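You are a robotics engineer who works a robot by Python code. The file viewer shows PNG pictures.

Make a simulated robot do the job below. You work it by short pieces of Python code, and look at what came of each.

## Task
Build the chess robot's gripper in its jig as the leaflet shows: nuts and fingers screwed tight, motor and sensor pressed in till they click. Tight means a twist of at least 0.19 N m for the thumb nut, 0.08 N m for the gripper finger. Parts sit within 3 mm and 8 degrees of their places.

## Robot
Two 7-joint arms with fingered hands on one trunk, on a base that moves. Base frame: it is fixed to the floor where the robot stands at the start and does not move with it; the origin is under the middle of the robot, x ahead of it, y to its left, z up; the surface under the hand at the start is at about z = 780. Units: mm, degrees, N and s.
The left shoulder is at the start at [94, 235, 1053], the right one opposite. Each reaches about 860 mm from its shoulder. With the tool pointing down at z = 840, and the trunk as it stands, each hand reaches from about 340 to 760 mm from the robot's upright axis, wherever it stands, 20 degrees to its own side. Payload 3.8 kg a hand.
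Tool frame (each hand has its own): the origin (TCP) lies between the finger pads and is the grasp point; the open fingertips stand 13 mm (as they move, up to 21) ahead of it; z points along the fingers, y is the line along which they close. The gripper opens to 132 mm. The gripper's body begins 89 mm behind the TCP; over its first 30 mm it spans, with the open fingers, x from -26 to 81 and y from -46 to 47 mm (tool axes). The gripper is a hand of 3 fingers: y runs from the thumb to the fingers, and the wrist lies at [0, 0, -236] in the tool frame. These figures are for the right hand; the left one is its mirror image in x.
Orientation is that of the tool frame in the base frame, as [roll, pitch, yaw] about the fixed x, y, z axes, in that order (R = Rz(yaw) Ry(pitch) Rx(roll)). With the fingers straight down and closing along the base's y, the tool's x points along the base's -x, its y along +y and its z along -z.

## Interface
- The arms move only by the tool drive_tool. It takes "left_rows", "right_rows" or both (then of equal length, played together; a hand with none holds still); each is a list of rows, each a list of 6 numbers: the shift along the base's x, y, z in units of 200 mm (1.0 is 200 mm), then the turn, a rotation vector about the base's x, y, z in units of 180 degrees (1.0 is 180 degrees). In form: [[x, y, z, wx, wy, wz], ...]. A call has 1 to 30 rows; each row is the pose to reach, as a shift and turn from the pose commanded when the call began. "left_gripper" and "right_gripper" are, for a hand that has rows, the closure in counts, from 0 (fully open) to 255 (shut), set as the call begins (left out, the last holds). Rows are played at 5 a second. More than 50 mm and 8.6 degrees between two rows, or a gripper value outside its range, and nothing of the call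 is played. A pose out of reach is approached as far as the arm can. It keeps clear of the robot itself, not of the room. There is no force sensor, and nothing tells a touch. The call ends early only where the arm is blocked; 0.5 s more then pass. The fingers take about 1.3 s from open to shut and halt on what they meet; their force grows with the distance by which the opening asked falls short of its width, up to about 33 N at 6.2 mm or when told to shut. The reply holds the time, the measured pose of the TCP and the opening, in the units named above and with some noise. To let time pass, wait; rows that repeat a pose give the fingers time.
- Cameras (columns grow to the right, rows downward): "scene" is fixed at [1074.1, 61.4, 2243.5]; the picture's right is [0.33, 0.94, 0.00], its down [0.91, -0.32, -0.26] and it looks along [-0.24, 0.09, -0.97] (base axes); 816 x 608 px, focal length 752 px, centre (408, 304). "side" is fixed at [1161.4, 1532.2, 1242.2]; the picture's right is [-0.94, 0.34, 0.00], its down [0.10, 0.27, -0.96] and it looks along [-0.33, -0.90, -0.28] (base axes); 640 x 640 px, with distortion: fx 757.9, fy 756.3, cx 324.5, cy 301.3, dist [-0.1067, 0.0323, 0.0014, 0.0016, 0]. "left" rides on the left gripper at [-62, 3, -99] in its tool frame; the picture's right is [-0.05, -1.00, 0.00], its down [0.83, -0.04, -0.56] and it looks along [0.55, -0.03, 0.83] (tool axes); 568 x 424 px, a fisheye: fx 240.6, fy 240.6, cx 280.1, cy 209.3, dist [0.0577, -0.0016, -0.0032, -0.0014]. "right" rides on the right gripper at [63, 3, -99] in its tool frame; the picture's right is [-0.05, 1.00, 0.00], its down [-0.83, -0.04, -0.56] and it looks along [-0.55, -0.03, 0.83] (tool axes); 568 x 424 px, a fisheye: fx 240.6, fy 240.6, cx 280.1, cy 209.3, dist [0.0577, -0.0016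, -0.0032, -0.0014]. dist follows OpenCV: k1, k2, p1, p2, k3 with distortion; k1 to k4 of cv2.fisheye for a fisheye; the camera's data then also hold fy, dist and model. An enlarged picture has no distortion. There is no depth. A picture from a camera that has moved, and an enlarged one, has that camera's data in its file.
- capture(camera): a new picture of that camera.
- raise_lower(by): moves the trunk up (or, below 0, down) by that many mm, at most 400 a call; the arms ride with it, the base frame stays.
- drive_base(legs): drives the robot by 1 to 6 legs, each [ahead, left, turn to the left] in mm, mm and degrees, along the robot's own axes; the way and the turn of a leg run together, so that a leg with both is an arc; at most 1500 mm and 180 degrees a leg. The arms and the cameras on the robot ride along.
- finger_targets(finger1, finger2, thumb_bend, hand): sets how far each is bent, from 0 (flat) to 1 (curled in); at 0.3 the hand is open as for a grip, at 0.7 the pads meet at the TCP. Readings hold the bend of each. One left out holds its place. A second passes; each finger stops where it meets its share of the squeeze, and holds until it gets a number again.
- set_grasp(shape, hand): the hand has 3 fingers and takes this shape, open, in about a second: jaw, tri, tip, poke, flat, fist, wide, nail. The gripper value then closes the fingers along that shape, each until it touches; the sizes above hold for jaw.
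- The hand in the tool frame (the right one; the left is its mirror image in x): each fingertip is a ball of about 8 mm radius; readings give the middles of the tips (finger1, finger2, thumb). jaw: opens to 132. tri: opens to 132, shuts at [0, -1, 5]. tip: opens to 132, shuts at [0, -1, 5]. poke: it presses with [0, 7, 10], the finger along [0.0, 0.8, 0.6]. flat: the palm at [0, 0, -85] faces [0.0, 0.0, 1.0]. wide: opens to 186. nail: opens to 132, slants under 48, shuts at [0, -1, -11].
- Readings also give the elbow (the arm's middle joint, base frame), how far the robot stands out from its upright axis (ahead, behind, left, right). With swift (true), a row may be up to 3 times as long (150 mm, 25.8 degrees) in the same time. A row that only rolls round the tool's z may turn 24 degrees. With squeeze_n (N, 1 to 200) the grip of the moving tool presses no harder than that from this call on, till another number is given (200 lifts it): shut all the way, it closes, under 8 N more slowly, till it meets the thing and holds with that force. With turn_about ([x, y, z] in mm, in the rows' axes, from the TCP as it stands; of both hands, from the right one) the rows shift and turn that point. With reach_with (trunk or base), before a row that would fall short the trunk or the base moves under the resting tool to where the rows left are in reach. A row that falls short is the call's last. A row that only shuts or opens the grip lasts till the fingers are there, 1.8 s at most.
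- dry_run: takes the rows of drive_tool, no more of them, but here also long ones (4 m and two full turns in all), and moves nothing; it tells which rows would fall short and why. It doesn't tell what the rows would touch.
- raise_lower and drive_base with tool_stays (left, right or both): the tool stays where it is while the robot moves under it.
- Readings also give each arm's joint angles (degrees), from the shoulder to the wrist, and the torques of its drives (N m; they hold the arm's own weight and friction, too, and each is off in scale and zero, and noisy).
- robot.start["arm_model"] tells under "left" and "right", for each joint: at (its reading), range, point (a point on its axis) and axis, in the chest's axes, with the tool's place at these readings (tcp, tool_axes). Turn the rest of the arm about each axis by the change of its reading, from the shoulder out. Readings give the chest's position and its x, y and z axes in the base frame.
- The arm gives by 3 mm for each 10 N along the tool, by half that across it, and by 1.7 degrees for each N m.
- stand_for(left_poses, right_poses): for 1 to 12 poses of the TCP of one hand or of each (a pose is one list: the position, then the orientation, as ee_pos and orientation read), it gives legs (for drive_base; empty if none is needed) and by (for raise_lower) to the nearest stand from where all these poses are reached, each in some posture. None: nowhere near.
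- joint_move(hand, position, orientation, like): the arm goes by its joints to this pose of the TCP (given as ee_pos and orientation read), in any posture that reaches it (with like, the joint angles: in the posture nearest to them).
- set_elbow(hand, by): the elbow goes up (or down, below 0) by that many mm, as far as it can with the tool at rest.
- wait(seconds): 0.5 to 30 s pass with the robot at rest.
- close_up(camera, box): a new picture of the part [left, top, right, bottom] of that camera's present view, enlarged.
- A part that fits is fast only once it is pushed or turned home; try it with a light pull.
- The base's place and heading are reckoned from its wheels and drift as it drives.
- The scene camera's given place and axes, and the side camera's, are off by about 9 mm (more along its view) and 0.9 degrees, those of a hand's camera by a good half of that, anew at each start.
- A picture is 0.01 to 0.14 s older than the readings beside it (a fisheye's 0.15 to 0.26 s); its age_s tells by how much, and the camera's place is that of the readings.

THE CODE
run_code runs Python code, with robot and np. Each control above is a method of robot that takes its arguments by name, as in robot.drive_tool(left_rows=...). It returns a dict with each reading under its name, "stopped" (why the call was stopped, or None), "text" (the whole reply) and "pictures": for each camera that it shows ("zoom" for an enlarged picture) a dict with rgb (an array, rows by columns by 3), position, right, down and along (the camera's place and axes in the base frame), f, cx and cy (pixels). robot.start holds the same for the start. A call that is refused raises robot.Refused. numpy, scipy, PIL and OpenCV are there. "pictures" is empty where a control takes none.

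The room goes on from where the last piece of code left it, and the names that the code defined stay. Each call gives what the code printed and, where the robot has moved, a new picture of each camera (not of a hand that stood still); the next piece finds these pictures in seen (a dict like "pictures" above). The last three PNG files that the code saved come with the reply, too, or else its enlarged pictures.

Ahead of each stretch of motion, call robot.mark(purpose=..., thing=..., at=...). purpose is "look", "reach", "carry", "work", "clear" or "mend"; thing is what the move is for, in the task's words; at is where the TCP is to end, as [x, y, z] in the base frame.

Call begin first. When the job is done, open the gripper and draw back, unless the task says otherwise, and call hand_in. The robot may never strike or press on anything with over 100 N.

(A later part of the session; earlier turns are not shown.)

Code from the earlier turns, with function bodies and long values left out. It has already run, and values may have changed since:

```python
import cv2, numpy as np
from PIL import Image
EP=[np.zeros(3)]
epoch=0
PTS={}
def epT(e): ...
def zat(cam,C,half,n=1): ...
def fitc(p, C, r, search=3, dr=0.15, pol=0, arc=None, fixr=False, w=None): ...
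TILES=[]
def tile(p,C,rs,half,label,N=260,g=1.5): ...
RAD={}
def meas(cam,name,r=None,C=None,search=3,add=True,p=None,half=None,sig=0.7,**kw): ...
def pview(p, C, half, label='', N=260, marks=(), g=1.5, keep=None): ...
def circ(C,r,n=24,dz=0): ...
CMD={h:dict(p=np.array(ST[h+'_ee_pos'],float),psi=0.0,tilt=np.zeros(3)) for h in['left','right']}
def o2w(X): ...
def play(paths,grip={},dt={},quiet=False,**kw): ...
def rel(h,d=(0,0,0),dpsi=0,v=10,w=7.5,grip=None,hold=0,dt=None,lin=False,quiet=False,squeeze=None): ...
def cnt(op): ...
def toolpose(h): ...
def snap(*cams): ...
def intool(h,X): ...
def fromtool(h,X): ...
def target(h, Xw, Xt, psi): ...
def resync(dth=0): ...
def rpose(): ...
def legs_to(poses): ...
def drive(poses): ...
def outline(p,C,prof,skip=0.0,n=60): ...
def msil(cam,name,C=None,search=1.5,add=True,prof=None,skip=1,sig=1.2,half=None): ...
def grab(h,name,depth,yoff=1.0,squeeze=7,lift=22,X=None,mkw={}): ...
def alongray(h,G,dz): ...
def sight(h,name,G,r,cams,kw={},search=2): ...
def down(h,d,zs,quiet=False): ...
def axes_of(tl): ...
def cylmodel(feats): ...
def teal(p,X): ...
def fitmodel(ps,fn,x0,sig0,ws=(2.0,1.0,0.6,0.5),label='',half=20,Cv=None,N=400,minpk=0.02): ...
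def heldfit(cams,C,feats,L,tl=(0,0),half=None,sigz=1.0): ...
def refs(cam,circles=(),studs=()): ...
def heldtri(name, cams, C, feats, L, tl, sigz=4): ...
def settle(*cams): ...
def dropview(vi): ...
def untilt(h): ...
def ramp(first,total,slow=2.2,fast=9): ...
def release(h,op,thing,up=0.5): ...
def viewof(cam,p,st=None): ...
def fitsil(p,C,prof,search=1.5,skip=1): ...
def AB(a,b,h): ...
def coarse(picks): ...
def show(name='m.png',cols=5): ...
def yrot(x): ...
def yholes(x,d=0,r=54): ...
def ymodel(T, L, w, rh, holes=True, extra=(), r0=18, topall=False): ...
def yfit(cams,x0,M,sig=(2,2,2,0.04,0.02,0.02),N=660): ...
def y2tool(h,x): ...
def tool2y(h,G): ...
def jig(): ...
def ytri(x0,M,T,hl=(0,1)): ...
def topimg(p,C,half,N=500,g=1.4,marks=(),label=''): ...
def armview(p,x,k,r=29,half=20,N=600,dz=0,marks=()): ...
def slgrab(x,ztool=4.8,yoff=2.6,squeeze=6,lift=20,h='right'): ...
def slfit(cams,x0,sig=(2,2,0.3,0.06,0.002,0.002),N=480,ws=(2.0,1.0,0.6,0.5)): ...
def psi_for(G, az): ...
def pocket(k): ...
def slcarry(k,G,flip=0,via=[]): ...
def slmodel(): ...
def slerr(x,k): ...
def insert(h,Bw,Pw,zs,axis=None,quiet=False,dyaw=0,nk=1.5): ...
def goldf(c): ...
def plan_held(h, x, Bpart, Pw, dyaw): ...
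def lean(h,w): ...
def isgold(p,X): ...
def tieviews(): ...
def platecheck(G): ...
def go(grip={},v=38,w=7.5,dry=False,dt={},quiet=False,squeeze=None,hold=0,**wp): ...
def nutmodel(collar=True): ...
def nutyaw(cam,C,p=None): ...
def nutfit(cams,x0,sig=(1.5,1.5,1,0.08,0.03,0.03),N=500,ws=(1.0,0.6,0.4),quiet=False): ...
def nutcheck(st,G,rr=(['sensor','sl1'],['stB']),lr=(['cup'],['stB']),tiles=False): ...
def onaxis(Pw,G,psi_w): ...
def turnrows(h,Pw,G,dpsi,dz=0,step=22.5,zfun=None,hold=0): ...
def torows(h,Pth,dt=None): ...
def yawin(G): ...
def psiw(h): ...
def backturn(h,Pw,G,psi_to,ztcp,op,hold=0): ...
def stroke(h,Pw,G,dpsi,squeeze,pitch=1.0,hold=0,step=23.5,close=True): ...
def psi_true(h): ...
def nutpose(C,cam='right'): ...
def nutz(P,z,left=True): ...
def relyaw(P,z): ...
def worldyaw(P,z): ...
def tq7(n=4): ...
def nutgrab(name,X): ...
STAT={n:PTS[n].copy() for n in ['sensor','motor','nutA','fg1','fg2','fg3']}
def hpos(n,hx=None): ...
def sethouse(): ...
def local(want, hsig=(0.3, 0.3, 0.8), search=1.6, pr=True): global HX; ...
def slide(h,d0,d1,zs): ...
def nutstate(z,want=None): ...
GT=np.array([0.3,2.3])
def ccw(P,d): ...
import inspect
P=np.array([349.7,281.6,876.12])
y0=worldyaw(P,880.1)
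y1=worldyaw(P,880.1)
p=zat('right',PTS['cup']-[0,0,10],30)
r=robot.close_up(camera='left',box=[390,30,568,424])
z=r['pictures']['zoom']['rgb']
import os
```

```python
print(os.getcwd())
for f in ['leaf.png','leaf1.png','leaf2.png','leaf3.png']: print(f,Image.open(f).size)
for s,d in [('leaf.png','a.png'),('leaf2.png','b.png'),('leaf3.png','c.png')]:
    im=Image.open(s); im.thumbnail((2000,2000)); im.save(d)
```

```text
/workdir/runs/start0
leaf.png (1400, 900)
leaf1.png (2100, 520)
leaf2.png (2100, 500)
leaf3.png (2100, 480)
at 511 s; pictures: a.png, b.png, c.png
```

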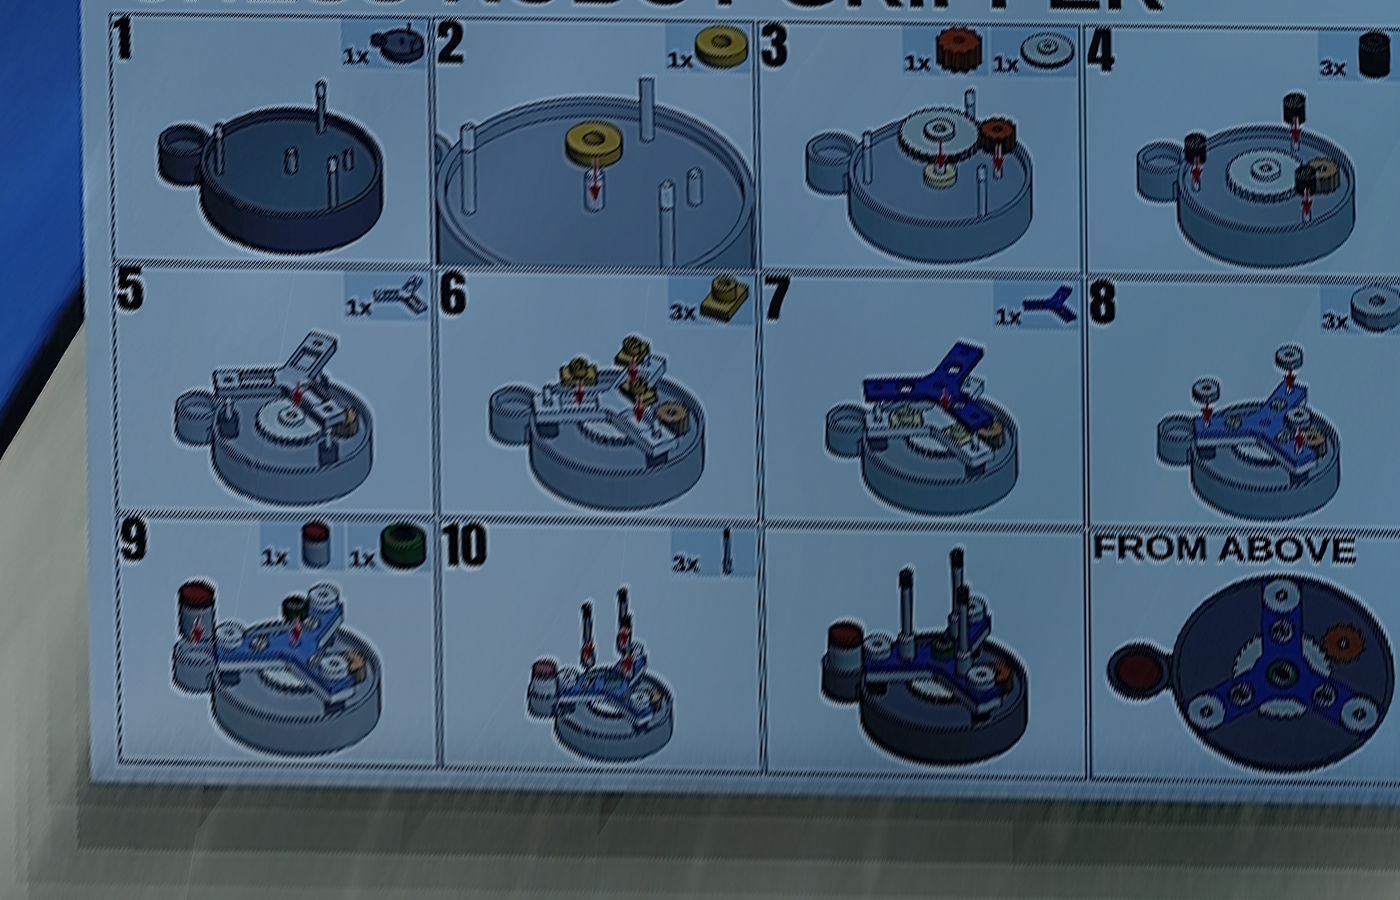

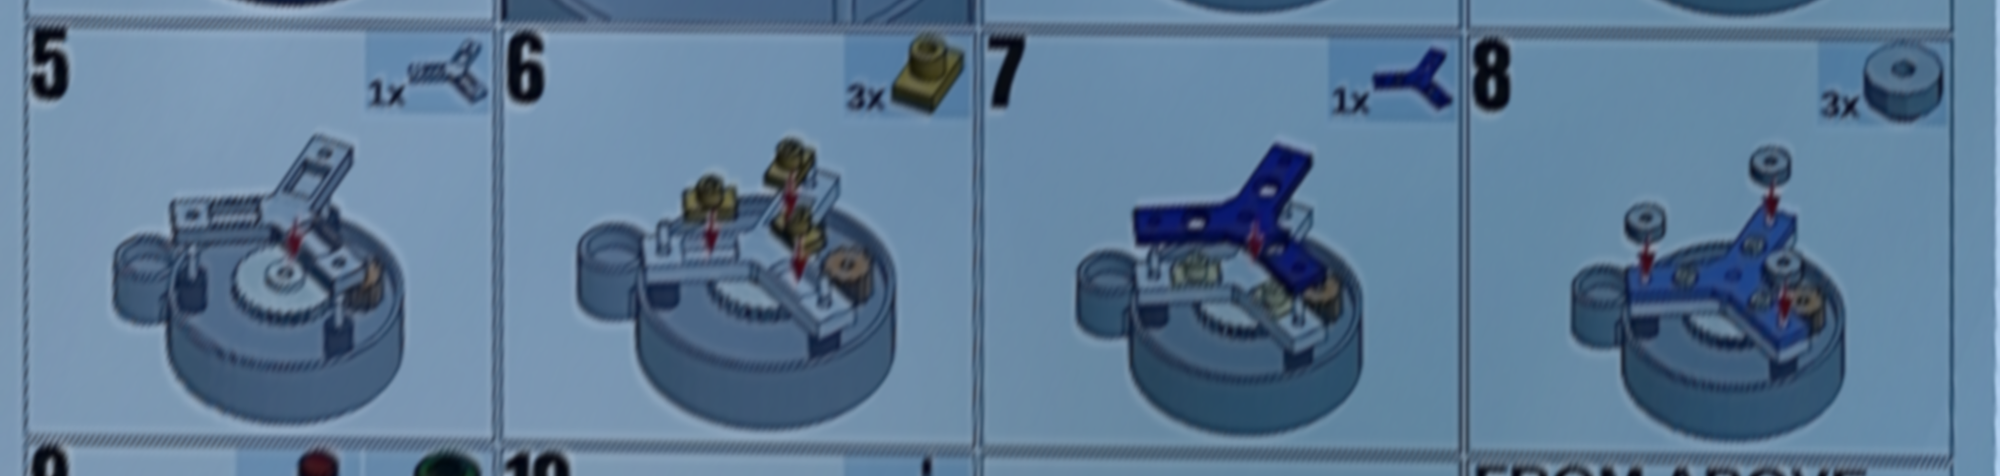

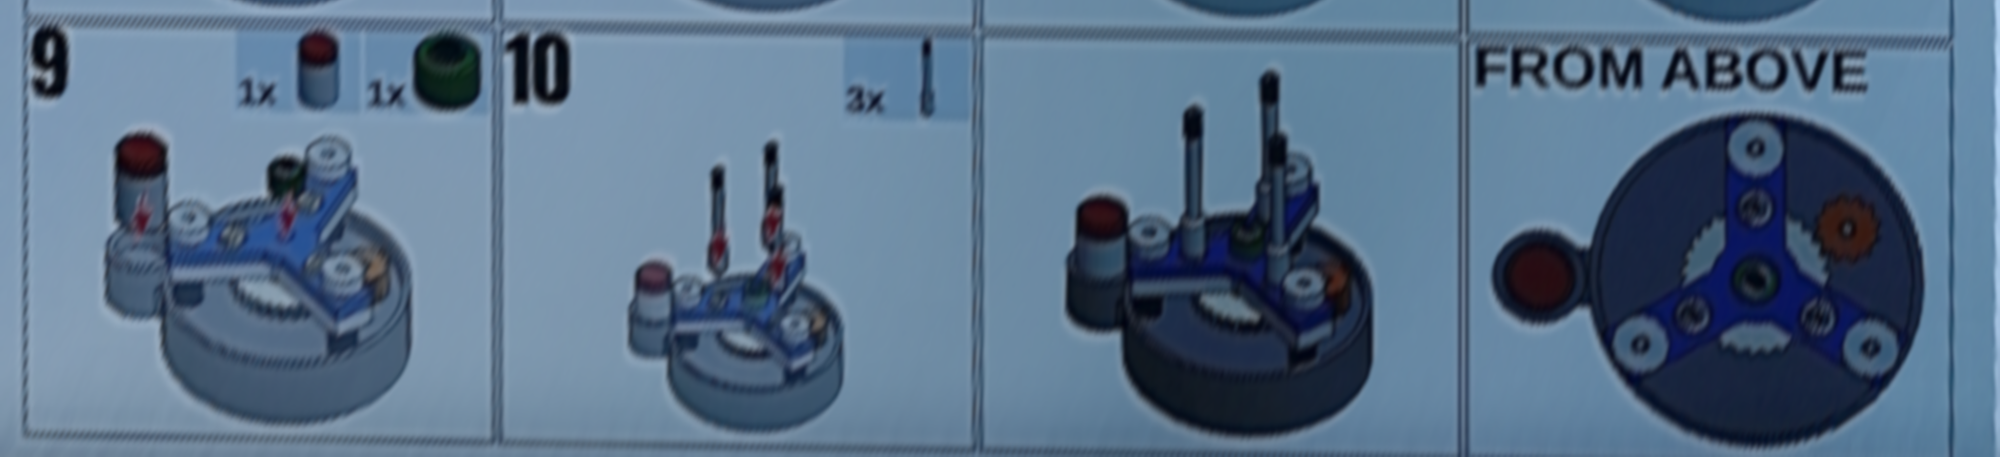

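```python
TILES.clear()
local({'right':['cup','nC','nA'],'left':['cup']},search=2.2);TILES.clear()
for cam in ['left','right']:
    p=zat(cam,PTS['cup']-[0,0,8],26,n=3)
    pview(p,PTS['cup']-[0,0,8],24,cam,N=700,marks=[circ(PTS['cup'],14.4,48),circ(PTS['cup'],14.4,48,-16),circ(PTS['cup'],14.4,48,-20),circ(PTS['cup'],14.4,48,-24)],g=2)
show('a.png',2)
```

```text
housing [-0.26  0.07 -0.67] off: [('ri', 'nC', 0.44), ('ri', 'nA', 0.32)] median 0.21
at 511 s; pictures: a.png
```

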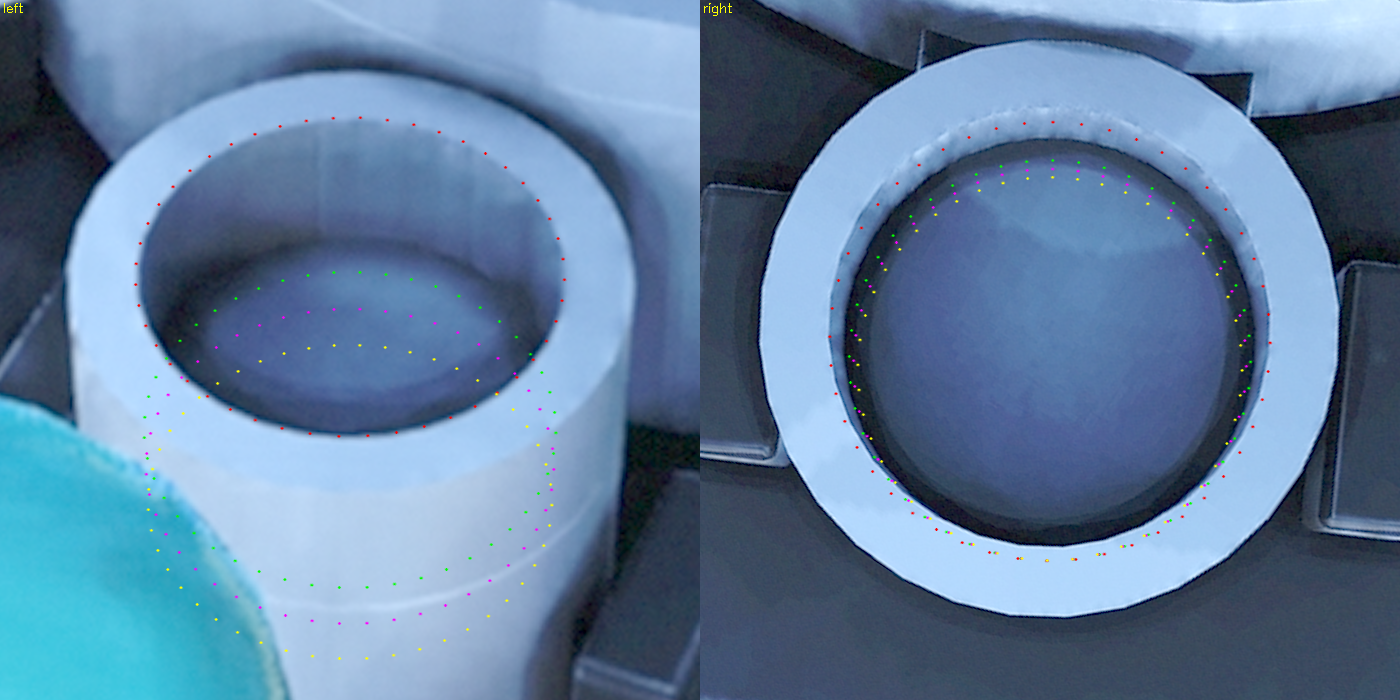

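```python
HX=np.array([-0.22,0.12,-0.82]);sethouse();PTS['motor']=STAT['motor'].copy();print(RAD['motor'],RAD['sensor'])
c=o2w(CMD['right']['p']);ps=psiw('right');print(c,ps)
M=STAT['motor'];hov=target('right',M+[0,0,24],[0,2,0],0)
wp=[[c[0],c[1],c[2]+22,ps+2],[c[0]+40,c[1]-8,940,ps+15],[620,212,935,-15],[hov[0]-8,hov[1]+2,885,0],hov]
go(right=wp,dry=True,w=8.3)
```

```text
(14, {}) (5.5, {'pol': -1})
[347.03 281.23 881.88] -97.0
17 rows; every row is in reach
at 511 s; pictures: scene, side
```

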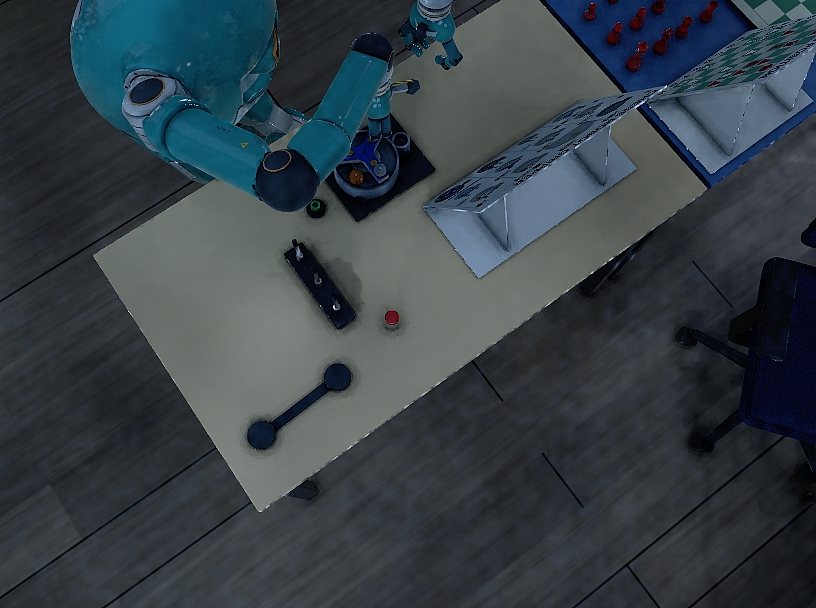

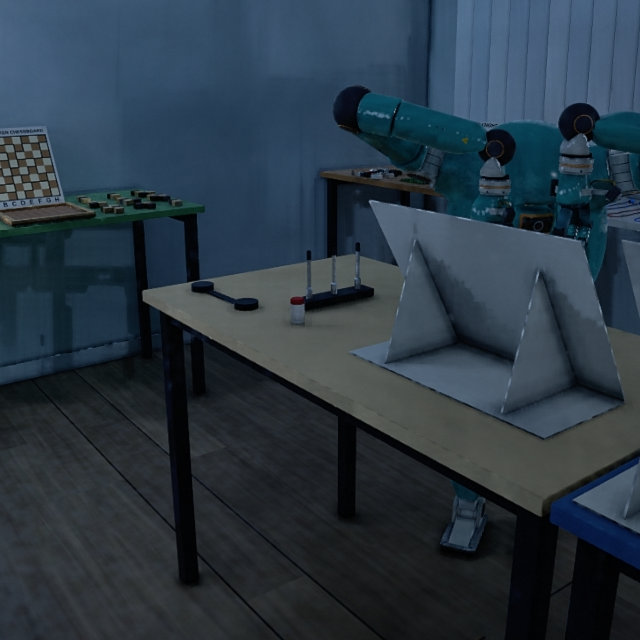

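```python
c=release('right',36,'thumb nut')
robot.mark(purpose='reach',thing='motor',at=[float(M[0]),float(M[1]),826.])
go(right=wp,grip={'right':cnt(44)},w=8.3,hold=3)
snap('right','scene');TILES.clear()
for cam,n in [('right','motor'),('right','fg3'),('right','fg2'),('scene','motor')]:
    try:
        C,r=meas(cam,n,C=STAT[n],search=4,add=False);print(cam,n,C-STAT[n],r)
    except Exception as e: print(n,e)
p=zat('right',M-[0,0,20],40);pview(p,M-[0,0,20],36,'motor',N=520,marks=[circ(M,14),circ(M,14,dz=-48)])
show('a.png',4)
print(toolpose('right')[0]-o2w(CMD['right']['p']))
```

```text
right tcp [720.33 184.   851.6 ] psi 1.90 err [ 1.31  1.31 -0.59] tilt [0.2  0.01] open 43.9
   q [116.3, 83.6, -87.7, 85.8, 102.5, -83.4, -13.0] tq [13.42, 4.98, 5.87, -0.81, 0.11, 0.01, -0.18] tips [[12.4, 29.8, 4.9], [-11.8, 29.6, 5.5], [0.5, -30.9, 4.0]] elbow [619.3, -98.1, 1113.1]
right motor [-0.84  0.45  0.  ] 14.005090881163515
fg3 'fg3'
fg2 'fg2'
scene motor [ 2.95 -2.26  0.  ] 11.7417748623509
[ 0.43  0.09 -0.63]
at 516 s; pictures: scene, right, side, a.png
```

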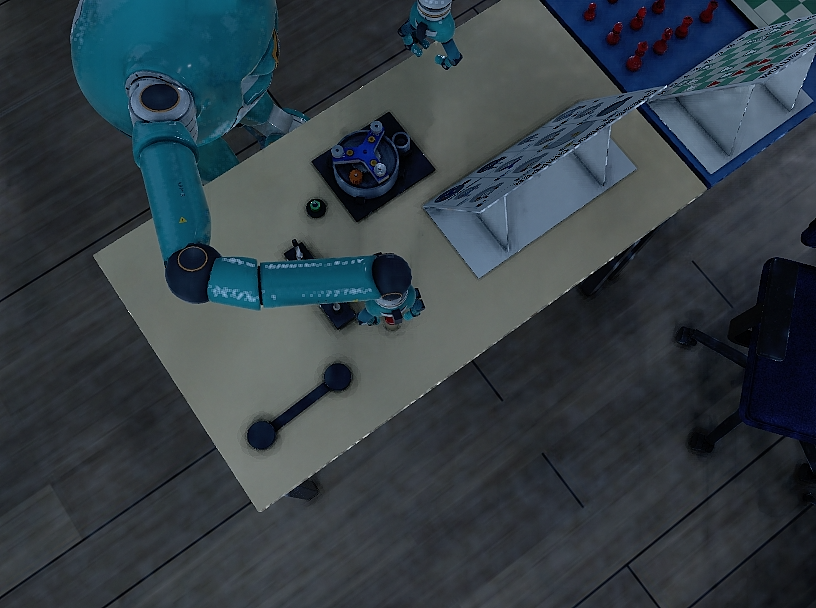

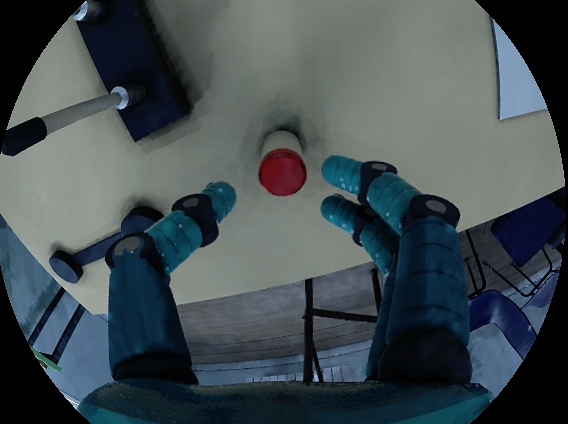

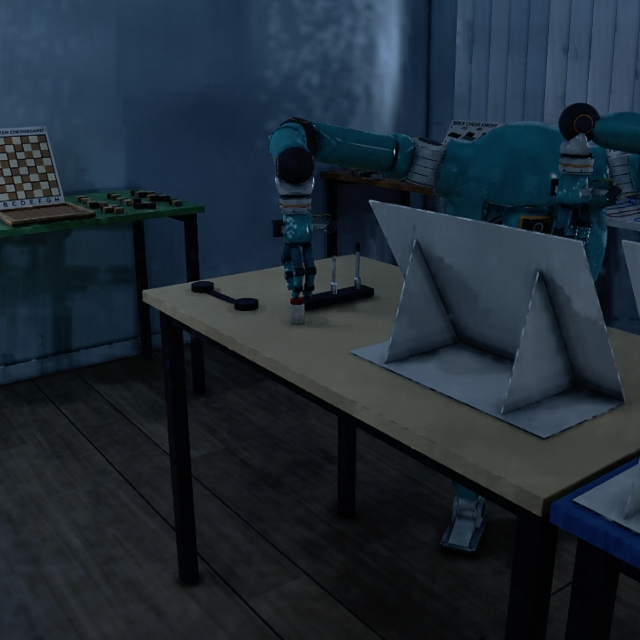

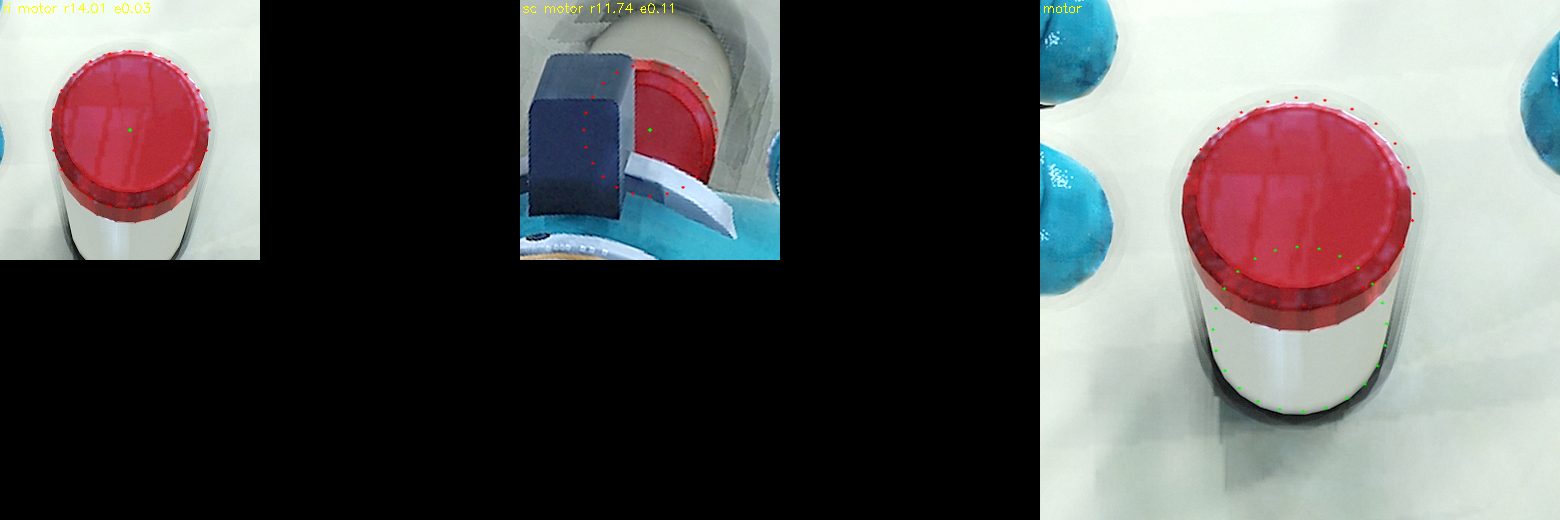

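```python
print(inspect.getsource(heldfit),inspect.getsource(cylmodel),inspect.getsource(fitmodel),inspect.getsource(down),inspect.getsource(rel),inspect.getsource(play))
TILES.clear()
Mm=meas('right','motor',C=M,search=2,add=False)[0]
p=zat('right',Mm-[0,0,20],30,n=3)
# scan: far rim, top face, cap's lower edge, foot
for nm,z,r,arc in [('top face',829.5,12.5,None),('far rim',828.2,14,(180,80)),('cap low',820,14,(0,70)),('foot',780,14,(0,60))]:
    C,r2,e=fitc(p,[Mm[0],Mm[1],z],r,search=1.2,arc=arc,dr=0.06);print(nm,z,C-Mm,r2,e);tile(p,C,[r2],18,nm,N=400)
show('a.png',5)
```

```text
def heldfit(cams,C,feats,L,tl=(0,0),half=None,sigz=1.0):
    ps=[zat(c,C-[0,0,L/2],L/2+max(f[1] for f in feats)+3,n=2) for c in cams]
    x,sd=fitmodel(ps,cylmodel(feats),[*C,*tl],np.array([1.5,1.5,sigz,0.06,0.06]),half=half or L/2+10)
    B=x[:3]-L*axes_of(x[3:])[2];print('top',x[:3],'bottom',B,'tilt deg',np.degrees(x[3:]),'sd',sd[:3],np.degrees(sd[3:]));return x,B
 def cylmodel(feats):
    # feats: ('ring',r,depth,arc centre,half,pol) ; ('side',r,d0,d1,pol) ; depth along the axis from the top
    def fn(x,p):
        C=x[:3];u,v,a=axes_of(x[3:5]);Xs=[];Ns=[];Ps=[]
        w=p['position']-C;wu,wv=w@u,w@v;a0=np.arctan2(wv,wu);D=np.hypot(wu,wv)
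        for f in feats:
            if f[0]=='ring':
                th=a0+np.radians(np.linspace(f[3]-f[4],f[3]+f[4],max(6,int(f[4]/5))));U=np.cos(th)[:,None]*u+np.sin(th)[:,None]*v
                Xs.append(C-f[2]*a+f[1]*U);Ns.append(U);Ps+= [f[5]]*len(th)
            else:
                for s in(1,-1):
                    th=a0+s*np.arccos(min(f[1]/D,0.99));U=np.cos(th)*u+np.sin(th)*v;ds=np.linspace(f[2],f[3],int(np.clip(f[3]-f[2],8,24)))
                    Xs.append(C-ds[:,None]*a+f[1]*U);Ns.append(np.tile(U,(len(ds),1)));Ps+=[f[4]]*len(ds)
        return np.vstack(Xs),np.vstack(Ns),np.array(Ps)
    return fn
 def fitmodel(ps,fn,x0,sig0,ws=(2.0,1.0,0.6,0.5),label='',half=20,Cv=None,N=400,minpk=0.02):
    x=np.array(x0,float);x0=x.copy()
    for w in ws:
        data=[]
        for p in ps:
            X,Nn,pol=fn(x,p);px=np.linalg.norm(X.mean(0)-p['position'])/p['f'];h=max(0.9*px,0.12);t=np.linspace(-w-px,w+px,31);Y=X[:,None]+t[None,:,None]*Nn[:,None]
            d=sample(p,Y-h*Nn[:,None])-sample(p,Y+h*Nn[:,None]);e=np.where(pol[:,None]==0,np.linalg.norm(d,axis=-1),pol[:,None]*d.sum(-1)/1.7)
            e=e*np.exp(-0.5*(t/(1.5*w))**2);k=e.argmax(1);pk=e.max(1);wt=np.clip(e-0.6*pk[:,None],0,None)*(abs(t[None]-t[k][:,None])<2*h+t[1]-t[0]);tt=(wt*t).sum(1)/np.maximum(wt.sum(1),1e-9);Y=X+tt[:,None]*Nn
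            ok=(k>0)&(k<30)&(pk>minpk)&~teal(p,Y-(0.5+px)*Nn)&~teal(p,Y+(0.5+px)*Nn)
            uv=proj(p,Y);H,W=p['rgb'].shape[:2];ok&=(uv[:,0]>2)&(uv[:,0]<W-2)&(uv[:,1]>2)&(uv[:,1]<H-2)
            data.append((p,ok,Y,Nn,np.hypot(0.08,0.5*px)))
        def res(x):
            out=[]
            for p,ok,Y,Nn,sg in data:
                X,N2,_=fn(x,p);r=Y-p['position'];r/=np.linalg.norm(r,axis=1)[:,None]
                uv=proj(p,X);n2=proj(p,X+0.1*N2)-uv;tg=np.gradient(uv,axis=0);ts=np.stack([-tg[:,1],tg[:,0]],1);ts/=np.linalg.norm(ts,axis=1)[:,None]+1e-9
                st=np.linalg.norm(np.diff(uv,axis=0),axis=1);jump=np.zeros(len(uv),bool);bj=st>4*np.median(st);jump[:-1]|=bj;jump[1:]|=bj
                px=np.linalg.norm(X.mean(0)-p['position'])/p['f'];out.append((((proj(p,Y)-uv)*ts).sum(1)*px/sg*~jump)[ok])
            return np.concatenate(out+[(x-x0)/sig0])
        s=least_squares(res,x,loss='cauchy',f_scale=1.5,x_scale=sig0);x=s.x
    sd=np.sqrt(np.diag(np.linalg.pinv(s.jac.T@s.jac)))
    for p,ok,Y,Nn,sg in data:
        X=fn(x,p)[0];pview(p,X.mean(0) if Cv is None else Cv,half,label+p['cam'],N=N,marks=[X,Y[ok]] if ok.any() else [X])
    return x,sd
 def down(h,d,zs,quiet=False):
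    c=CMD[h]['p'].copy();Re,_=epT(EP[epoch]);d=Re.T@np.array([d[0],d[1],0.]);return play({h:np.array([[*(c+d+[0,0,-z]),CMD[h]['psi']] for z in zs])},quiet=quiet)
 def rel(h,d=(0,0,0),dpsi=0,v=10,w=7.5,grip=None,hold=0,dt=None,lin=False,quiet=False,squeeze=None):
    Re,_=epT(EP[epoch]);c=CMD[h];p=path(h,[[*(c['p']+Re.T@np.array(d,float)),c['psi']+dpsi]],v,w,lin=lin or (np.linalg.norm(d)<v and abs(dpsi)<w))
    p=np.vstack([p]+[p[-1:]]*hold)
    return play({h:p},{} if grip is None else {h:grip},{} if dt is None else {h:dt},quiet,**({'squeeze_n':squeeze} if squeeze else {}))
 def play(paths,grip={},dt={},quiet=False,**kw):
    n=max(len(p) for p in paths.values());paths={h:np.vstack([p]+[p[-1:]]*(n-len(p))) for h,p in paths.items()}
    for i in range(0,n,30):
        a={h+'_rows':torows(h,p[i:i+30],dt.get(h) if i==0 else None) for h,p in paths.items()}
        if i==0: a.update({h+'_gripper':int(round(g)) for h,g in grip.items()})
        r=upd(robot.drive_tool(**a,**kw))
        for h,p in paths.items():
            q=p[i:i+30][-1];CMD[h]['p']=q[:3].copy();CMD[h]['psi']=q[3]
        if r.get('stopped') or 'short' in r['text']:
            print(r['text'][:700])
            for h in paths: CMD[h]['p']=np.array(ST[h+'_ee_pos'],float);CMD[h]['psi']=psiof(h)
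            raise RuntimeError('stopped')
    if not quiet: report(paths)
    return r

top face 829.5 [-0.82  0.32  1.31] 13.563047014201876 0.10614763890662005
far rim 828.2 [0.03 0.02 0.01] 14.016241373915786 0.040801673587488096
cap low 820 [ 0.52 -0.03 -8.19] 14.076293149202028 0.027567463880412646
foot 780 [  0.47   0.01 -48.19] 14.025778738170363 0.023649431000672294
at 516 s; pictures: a.png
```

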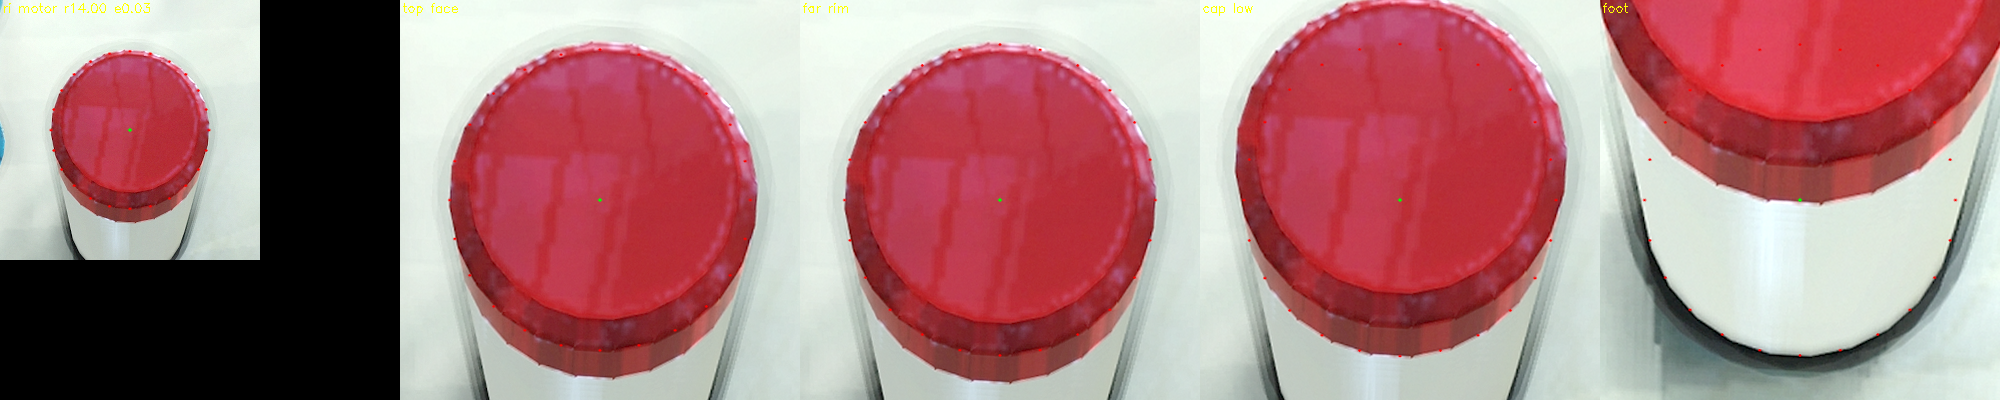

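```python
TILES.clear()
STAT.pop('motor')
t,R=toolpose('right');d=Mm-R@np.array([0,1.6,-3.0])-t;print(d)
Re,_=epT(EP[epoch]);d=Re.T@d;c=CMD['right']['p'].copy();ps=CMD['right']['psi']
u=np.linspace(0,1,6)[1:];uz=(1-np.cos(np.pi*u))/2
play({'right':np.array([[*(c+d*np.array([min(1,2.2*a),min(1,2.2*a),b_])),ps] for a,b_ in zip(u,uz)])},quiet=True)
rel('right',[0,0,0],grip=255,squeeze=14,hold=2)
snap('right')
MF=[('ring',14,0,180,70,0),('ring',14,7.1,0,60,0),('ring',14,47,0,60,0),('side',14,14,45,0)]
x,B=heldfit(['right'],Mm,MF,48.2);print('in tool',intool('right',x[:3]),intool('right',B))
show('a.png',4)
```

```text
[ -1.26   0.76 -26.37]
right tcp [718.01 183.48 826.  ] psi 1.90 err [ 0.3  -0.01  0.18] tilt [0.2  0.01] open 22.0
   q [113.6, 83.0, -88.0, 86.5, 101.4, -80.4, -12.2] tq [12.64, 4.99, 6.25, -1.03, 0.1, -0.03, -0.12] tips [[12.2, 17.1, 5.3], [-12.3, 18.6, 4.7], [-0.1, -19.3, 4.2]] elbow [619.6, -95.0, 1105.0]
top [718.23 184.94 828.13] bottom [719.05 184.44 779.94] tilt deg [-0.98  0.59] sd [1.21 0.34 0.77] [1.57 0.45]
in tool [-0.25  1.42 -2.63] [-0.93  0.92 45.56]
at 519 s; pictures: scene, right, side, a.png
```

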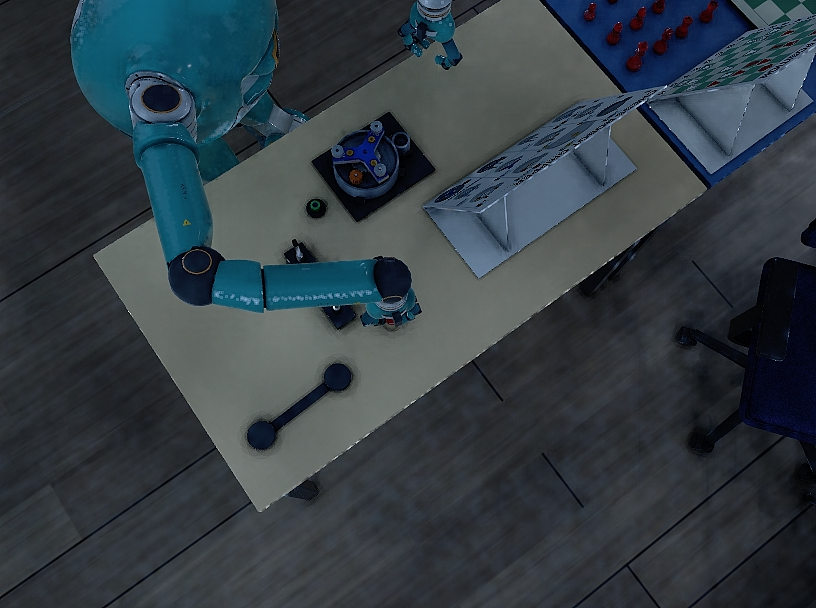

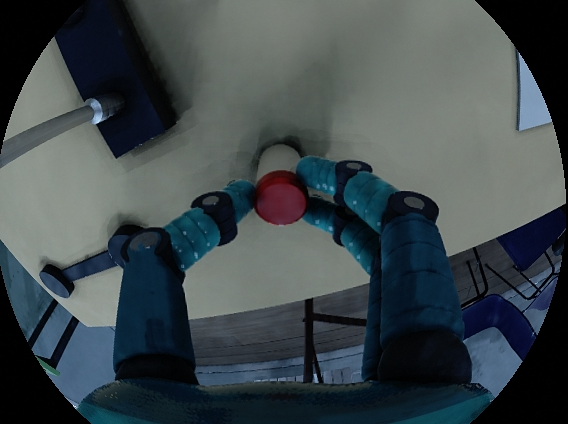

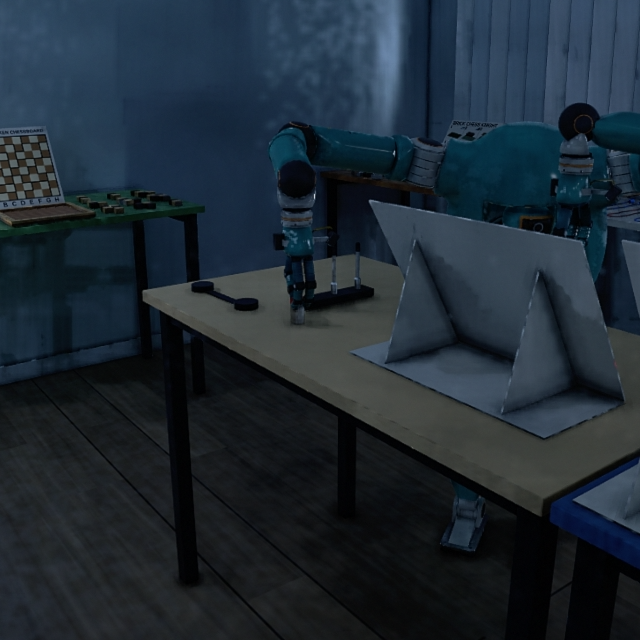

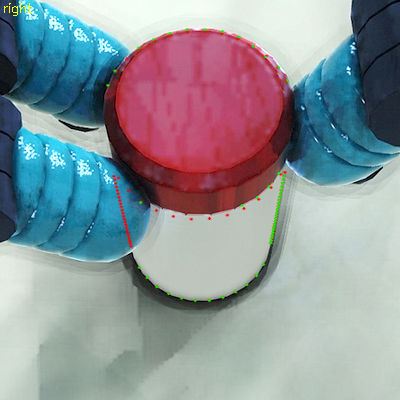

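```python
cup=PTS['cup'].copy();Bt=np.array([-0.4,1.2,45.6])
c=o2w(CMD['right']['p']);hov=target('right',cup+[0,0,5.5],Bt,80)
wp=[[c[0]-2,c[1]+1,c[2]+25,0],[680,200,915,8],[520,266,942,45],[400,322,935,76],[hov[0]+1,hov[1],900,80],hov]
go(right=wp,dry=True,w=8.3)
robot.mark(purpose='carry',thing='motor',at=[float(hov[0]),float(hov[1]),854.])
go(right=wp,w=8.3,v=34,hold=4)
snap('right','left','scene');TILES.clear()
for cam,n in [('right','cup'),('right','nB'),('right','nC'),('right','sl0'),('left','cup'),('left','nC'),('left','nB'),('left','nA')]:
    try:
        X=PTS[n];p=zat(cam,X,22);tile(p,X,[RAD[n][0]],22,cam+n)
    except Exception as e: print(cam,n,e)
show('a.png',4)
```

```text
16 rows; every row is in reach
right tcp [363.33 327.11 871.7 ] psi 82.10 err [-2.25 -1.1   0.35] tilt [ 0.09 -0.11] open 20.6
   q [125.2, 46.1, -79.7, 105.6, 100.8, -86.4, -33.5] tq [16.5, 4.81, 6.14, -0.73, 0.1, -0.03, -0.18] tips [[12.0, 16.5, 4.8], [-12.3, 18.6, 4.7], [-0.1, -19.3, 4.2]] elbow [549.5, 100.2, 1120.6]
at 524 s; pictures: scene, right, side, a.png
```

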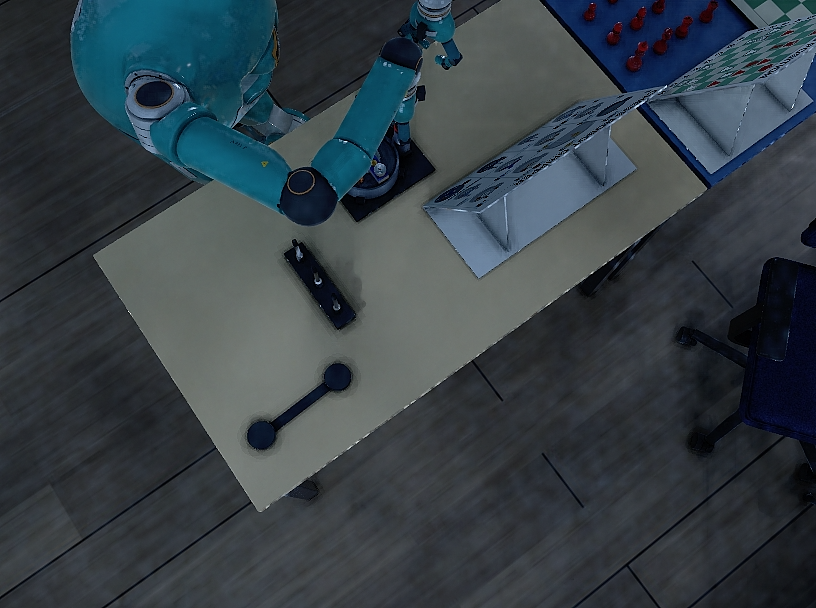

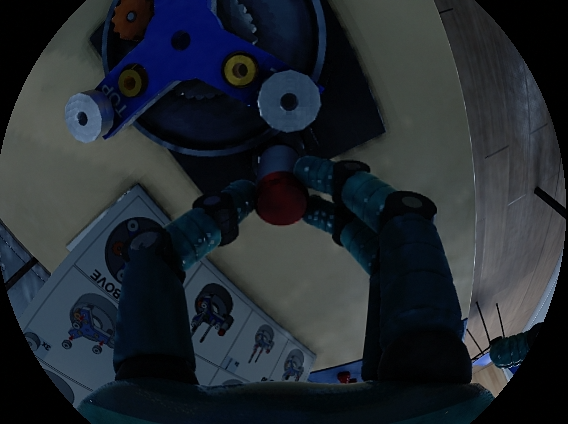

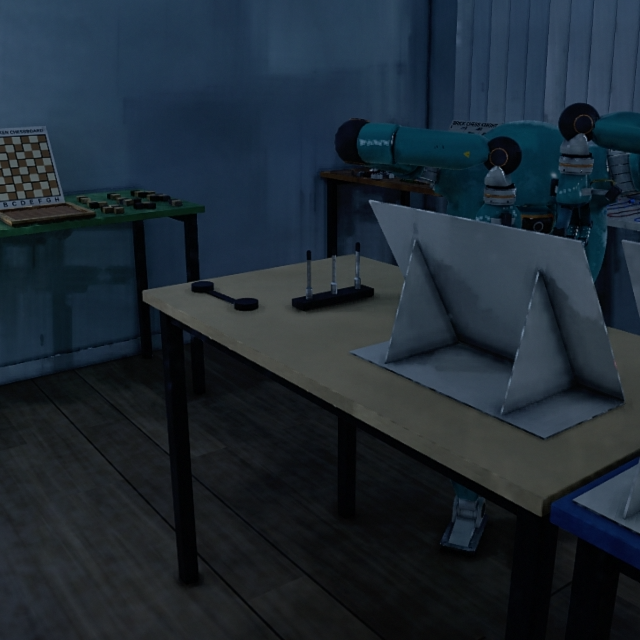

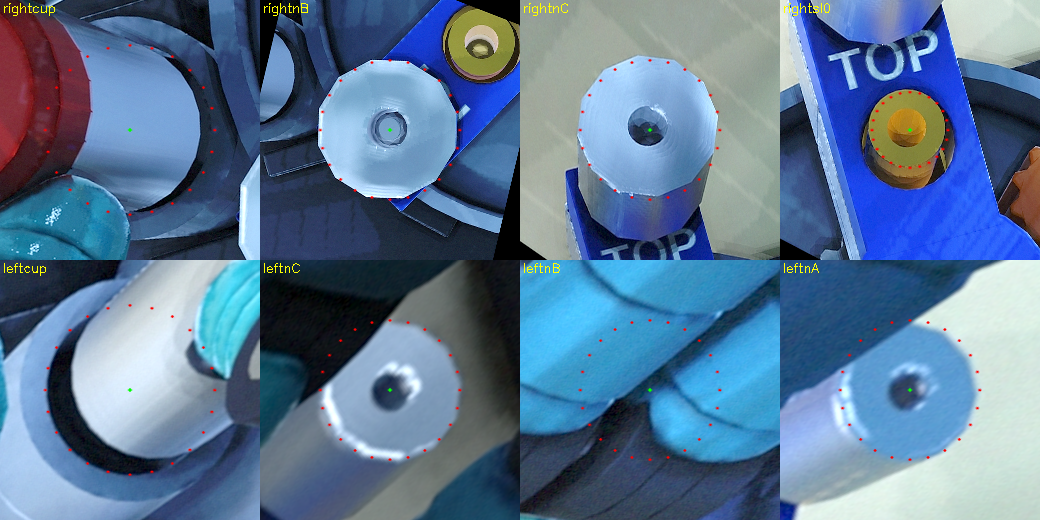

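```python
src=inspect.getsource(local).replace("for n in ns:","for n in ns:\n            kw={}\n            if isinstance(n,tuple): n,kw=n").replace("meas(cam,n,search=search,add=False)","meas(cam,n,search=search,add=False,**kw)")
exec(src)
TILES.clear()
print(RAD['cup'],RAD['nC'],RAD['sl0'],RAD['ctr'])
local({'right':['nB','nC','sl0','sl1','ctr'],'left':[('cup',{'arc':(0,75),'fixr':True}),('nA',{'arc':(70,90),'fixr':True}),('nC',{'arc':(70,90),'fixr':True})]},search=1.6)
Ct=fromtool('right',[-0.2,1.4,-2.6])
MF=[('ring',14,0,180,70,0),('ring',14,6.2,0,60,0),('ring',14,47,0,70,0),('side',14,14,45,0)]
x,B=heldfit(['right','left'],Ct,MF,48.2);print('in tool',intool('right',x[:3]),intool('right',B),'B-cup',B-PTS['cup'],'arm err',toolpose('right')[0]-o2w(CMD['right']['p']))
show('a.png',5)
```

```text
(14.4, {'pol': -1, 'dr': 0.04}) (11.85, {'dr': 0.02, 'arc': (180, 125), 'w': 0.8}) (6.45, {'dr': 0.03}) (4.45, {'pol': -1, 'dr': 0.04})
housing [-0.17  0.12 -0.77] off: [] median 0.07
top [363.42 328.58 872.79] bottom [364.07 328.38 824.59] tilt deg [-0.78  0.24] sd [0.08 0.1  0.07] [0.15 0.17]
in tool [-1.22  1.39 -2.49] [-1.18  0.78 45.71] B-cup [-0.42 -0.34  4.34] arm err [-1.04 -1.   -1.05]
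at 524 s; pictures: a.png
```

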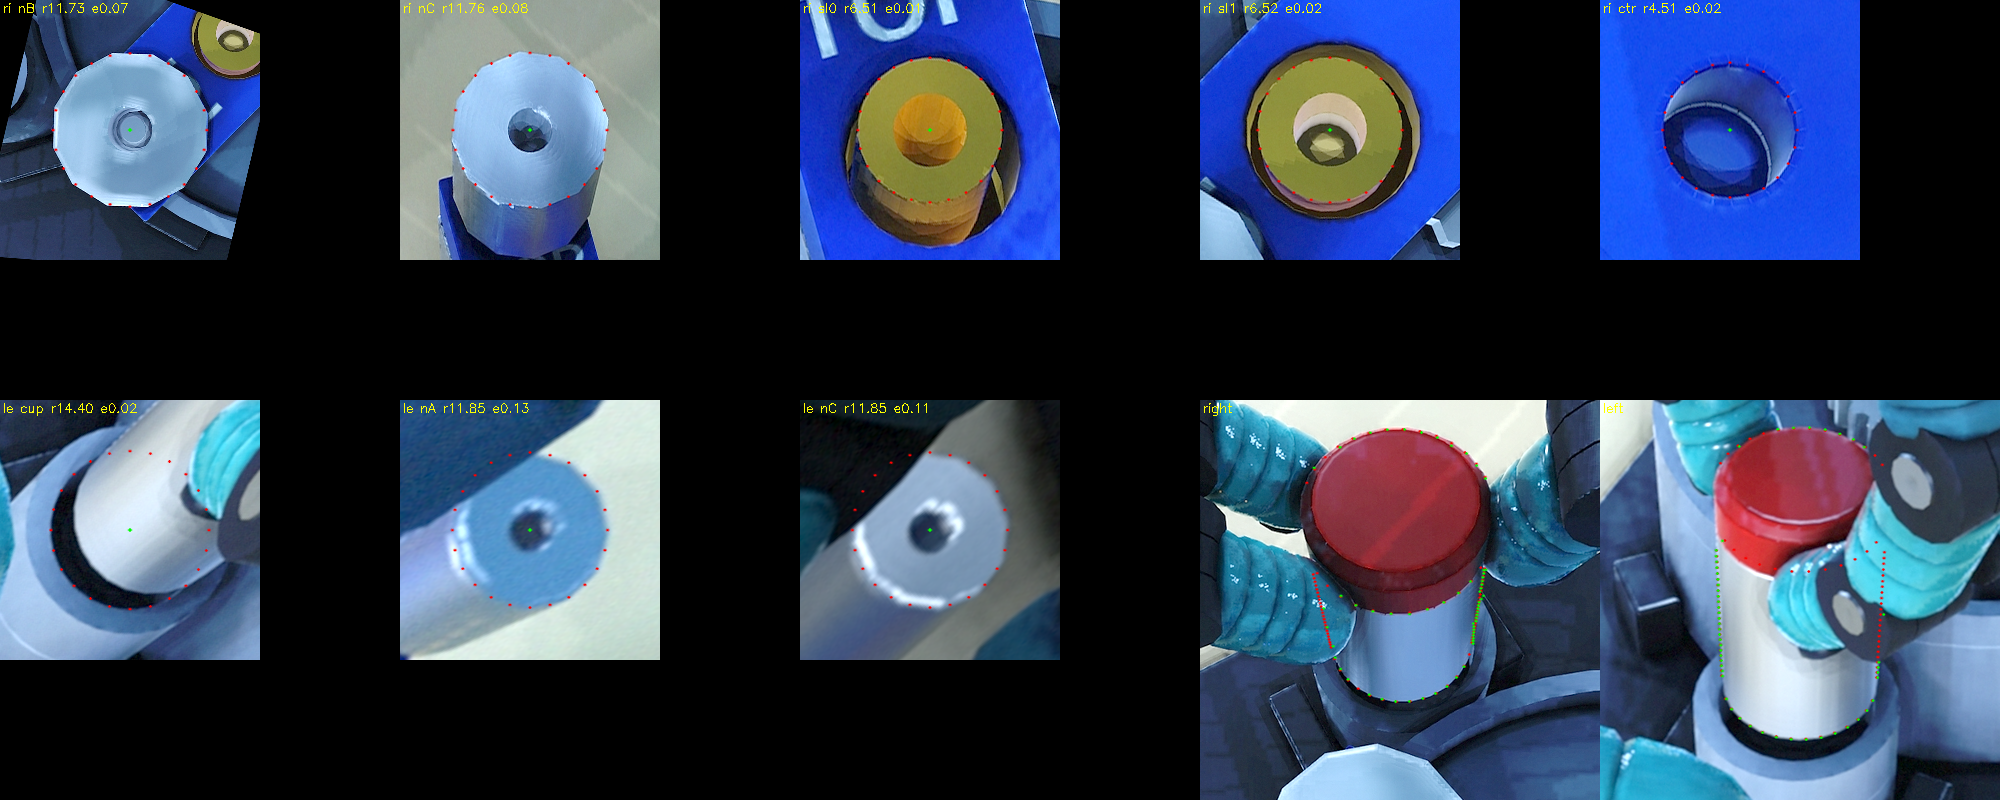

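```python
ax=x[:3]-B
insert('right',B,B+[-0.1,-0.15,0],[1.2,2.6,4.2,6,8,10,10],axis=ax)
def motorstate(want=None,G=[-1.2,1.4,-2.5],foot=False):
    snap('right','left');n0=len(TILES)
    local(want or {'right':['nB','nC','sl0','sl1','ctr'],'left':[('cup',{'r':19.0,'arc':(0,75),'fixr':False,'pol':0}),('nA',{'arc':(70,90),'fixr':True}),('nC',{'arc':(70,90),'fixr':True})]},search=1.6);del TILES[n0:]
    Ct=fromtool('right',G);L=max(15,Ct[2]-822)
    x,B=heldfit(['right','left'],Ct,[('ring',14,0,180,70,0),('ring',14,6.8,0,60,0),('side',14,10,L,0)],48.2)
    print('in tool',intool('right',x[:3]),'B-cup',B-PTS['cup'],'arm err',toolpose('right')[0]-o2w(CMD['right']['p']));return x,B
TILES.clear();x,B=motorstate();show('a.png',5)
```

```text
right tcp [366.05 327.72 860.9 ] psi 82.00 err [-0.08 -0.08 -0.45] tilt [-0.4   0.06] open 20.6
   q [124.0, 46.2, -80.0, 105.9, 99.9, -85.5, -33.6] tq [15.95, 4.59, 6.49, -0.37, 0.1, -0.05, -0.15] tips [[12.0, 16.5, 4.8], [-12.3, 18.6, 4.7], [-0.1, -19.3, 4.2]] elbow [549.6, 99.4, 1114.7]
housing [-0.11  0.04 -0.91] off: [('le', 'nA', 0.46), ('le', 'nC', 0.78)] median 0.11
top [364.94 329.08 864.15] bottom [364.89 328.55 815.95] tilt deg [0.06 0.63] sd [0.1  0.09 0.12] [0.19 0.18]
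in tool [-1.62  1.18 -3.03] B-cup [ 0.14 -0.15 -4.3 ] arm err [-0.35 -0.52 -0.24]
at 526 s; pictures: scene, right, side, a.png
```

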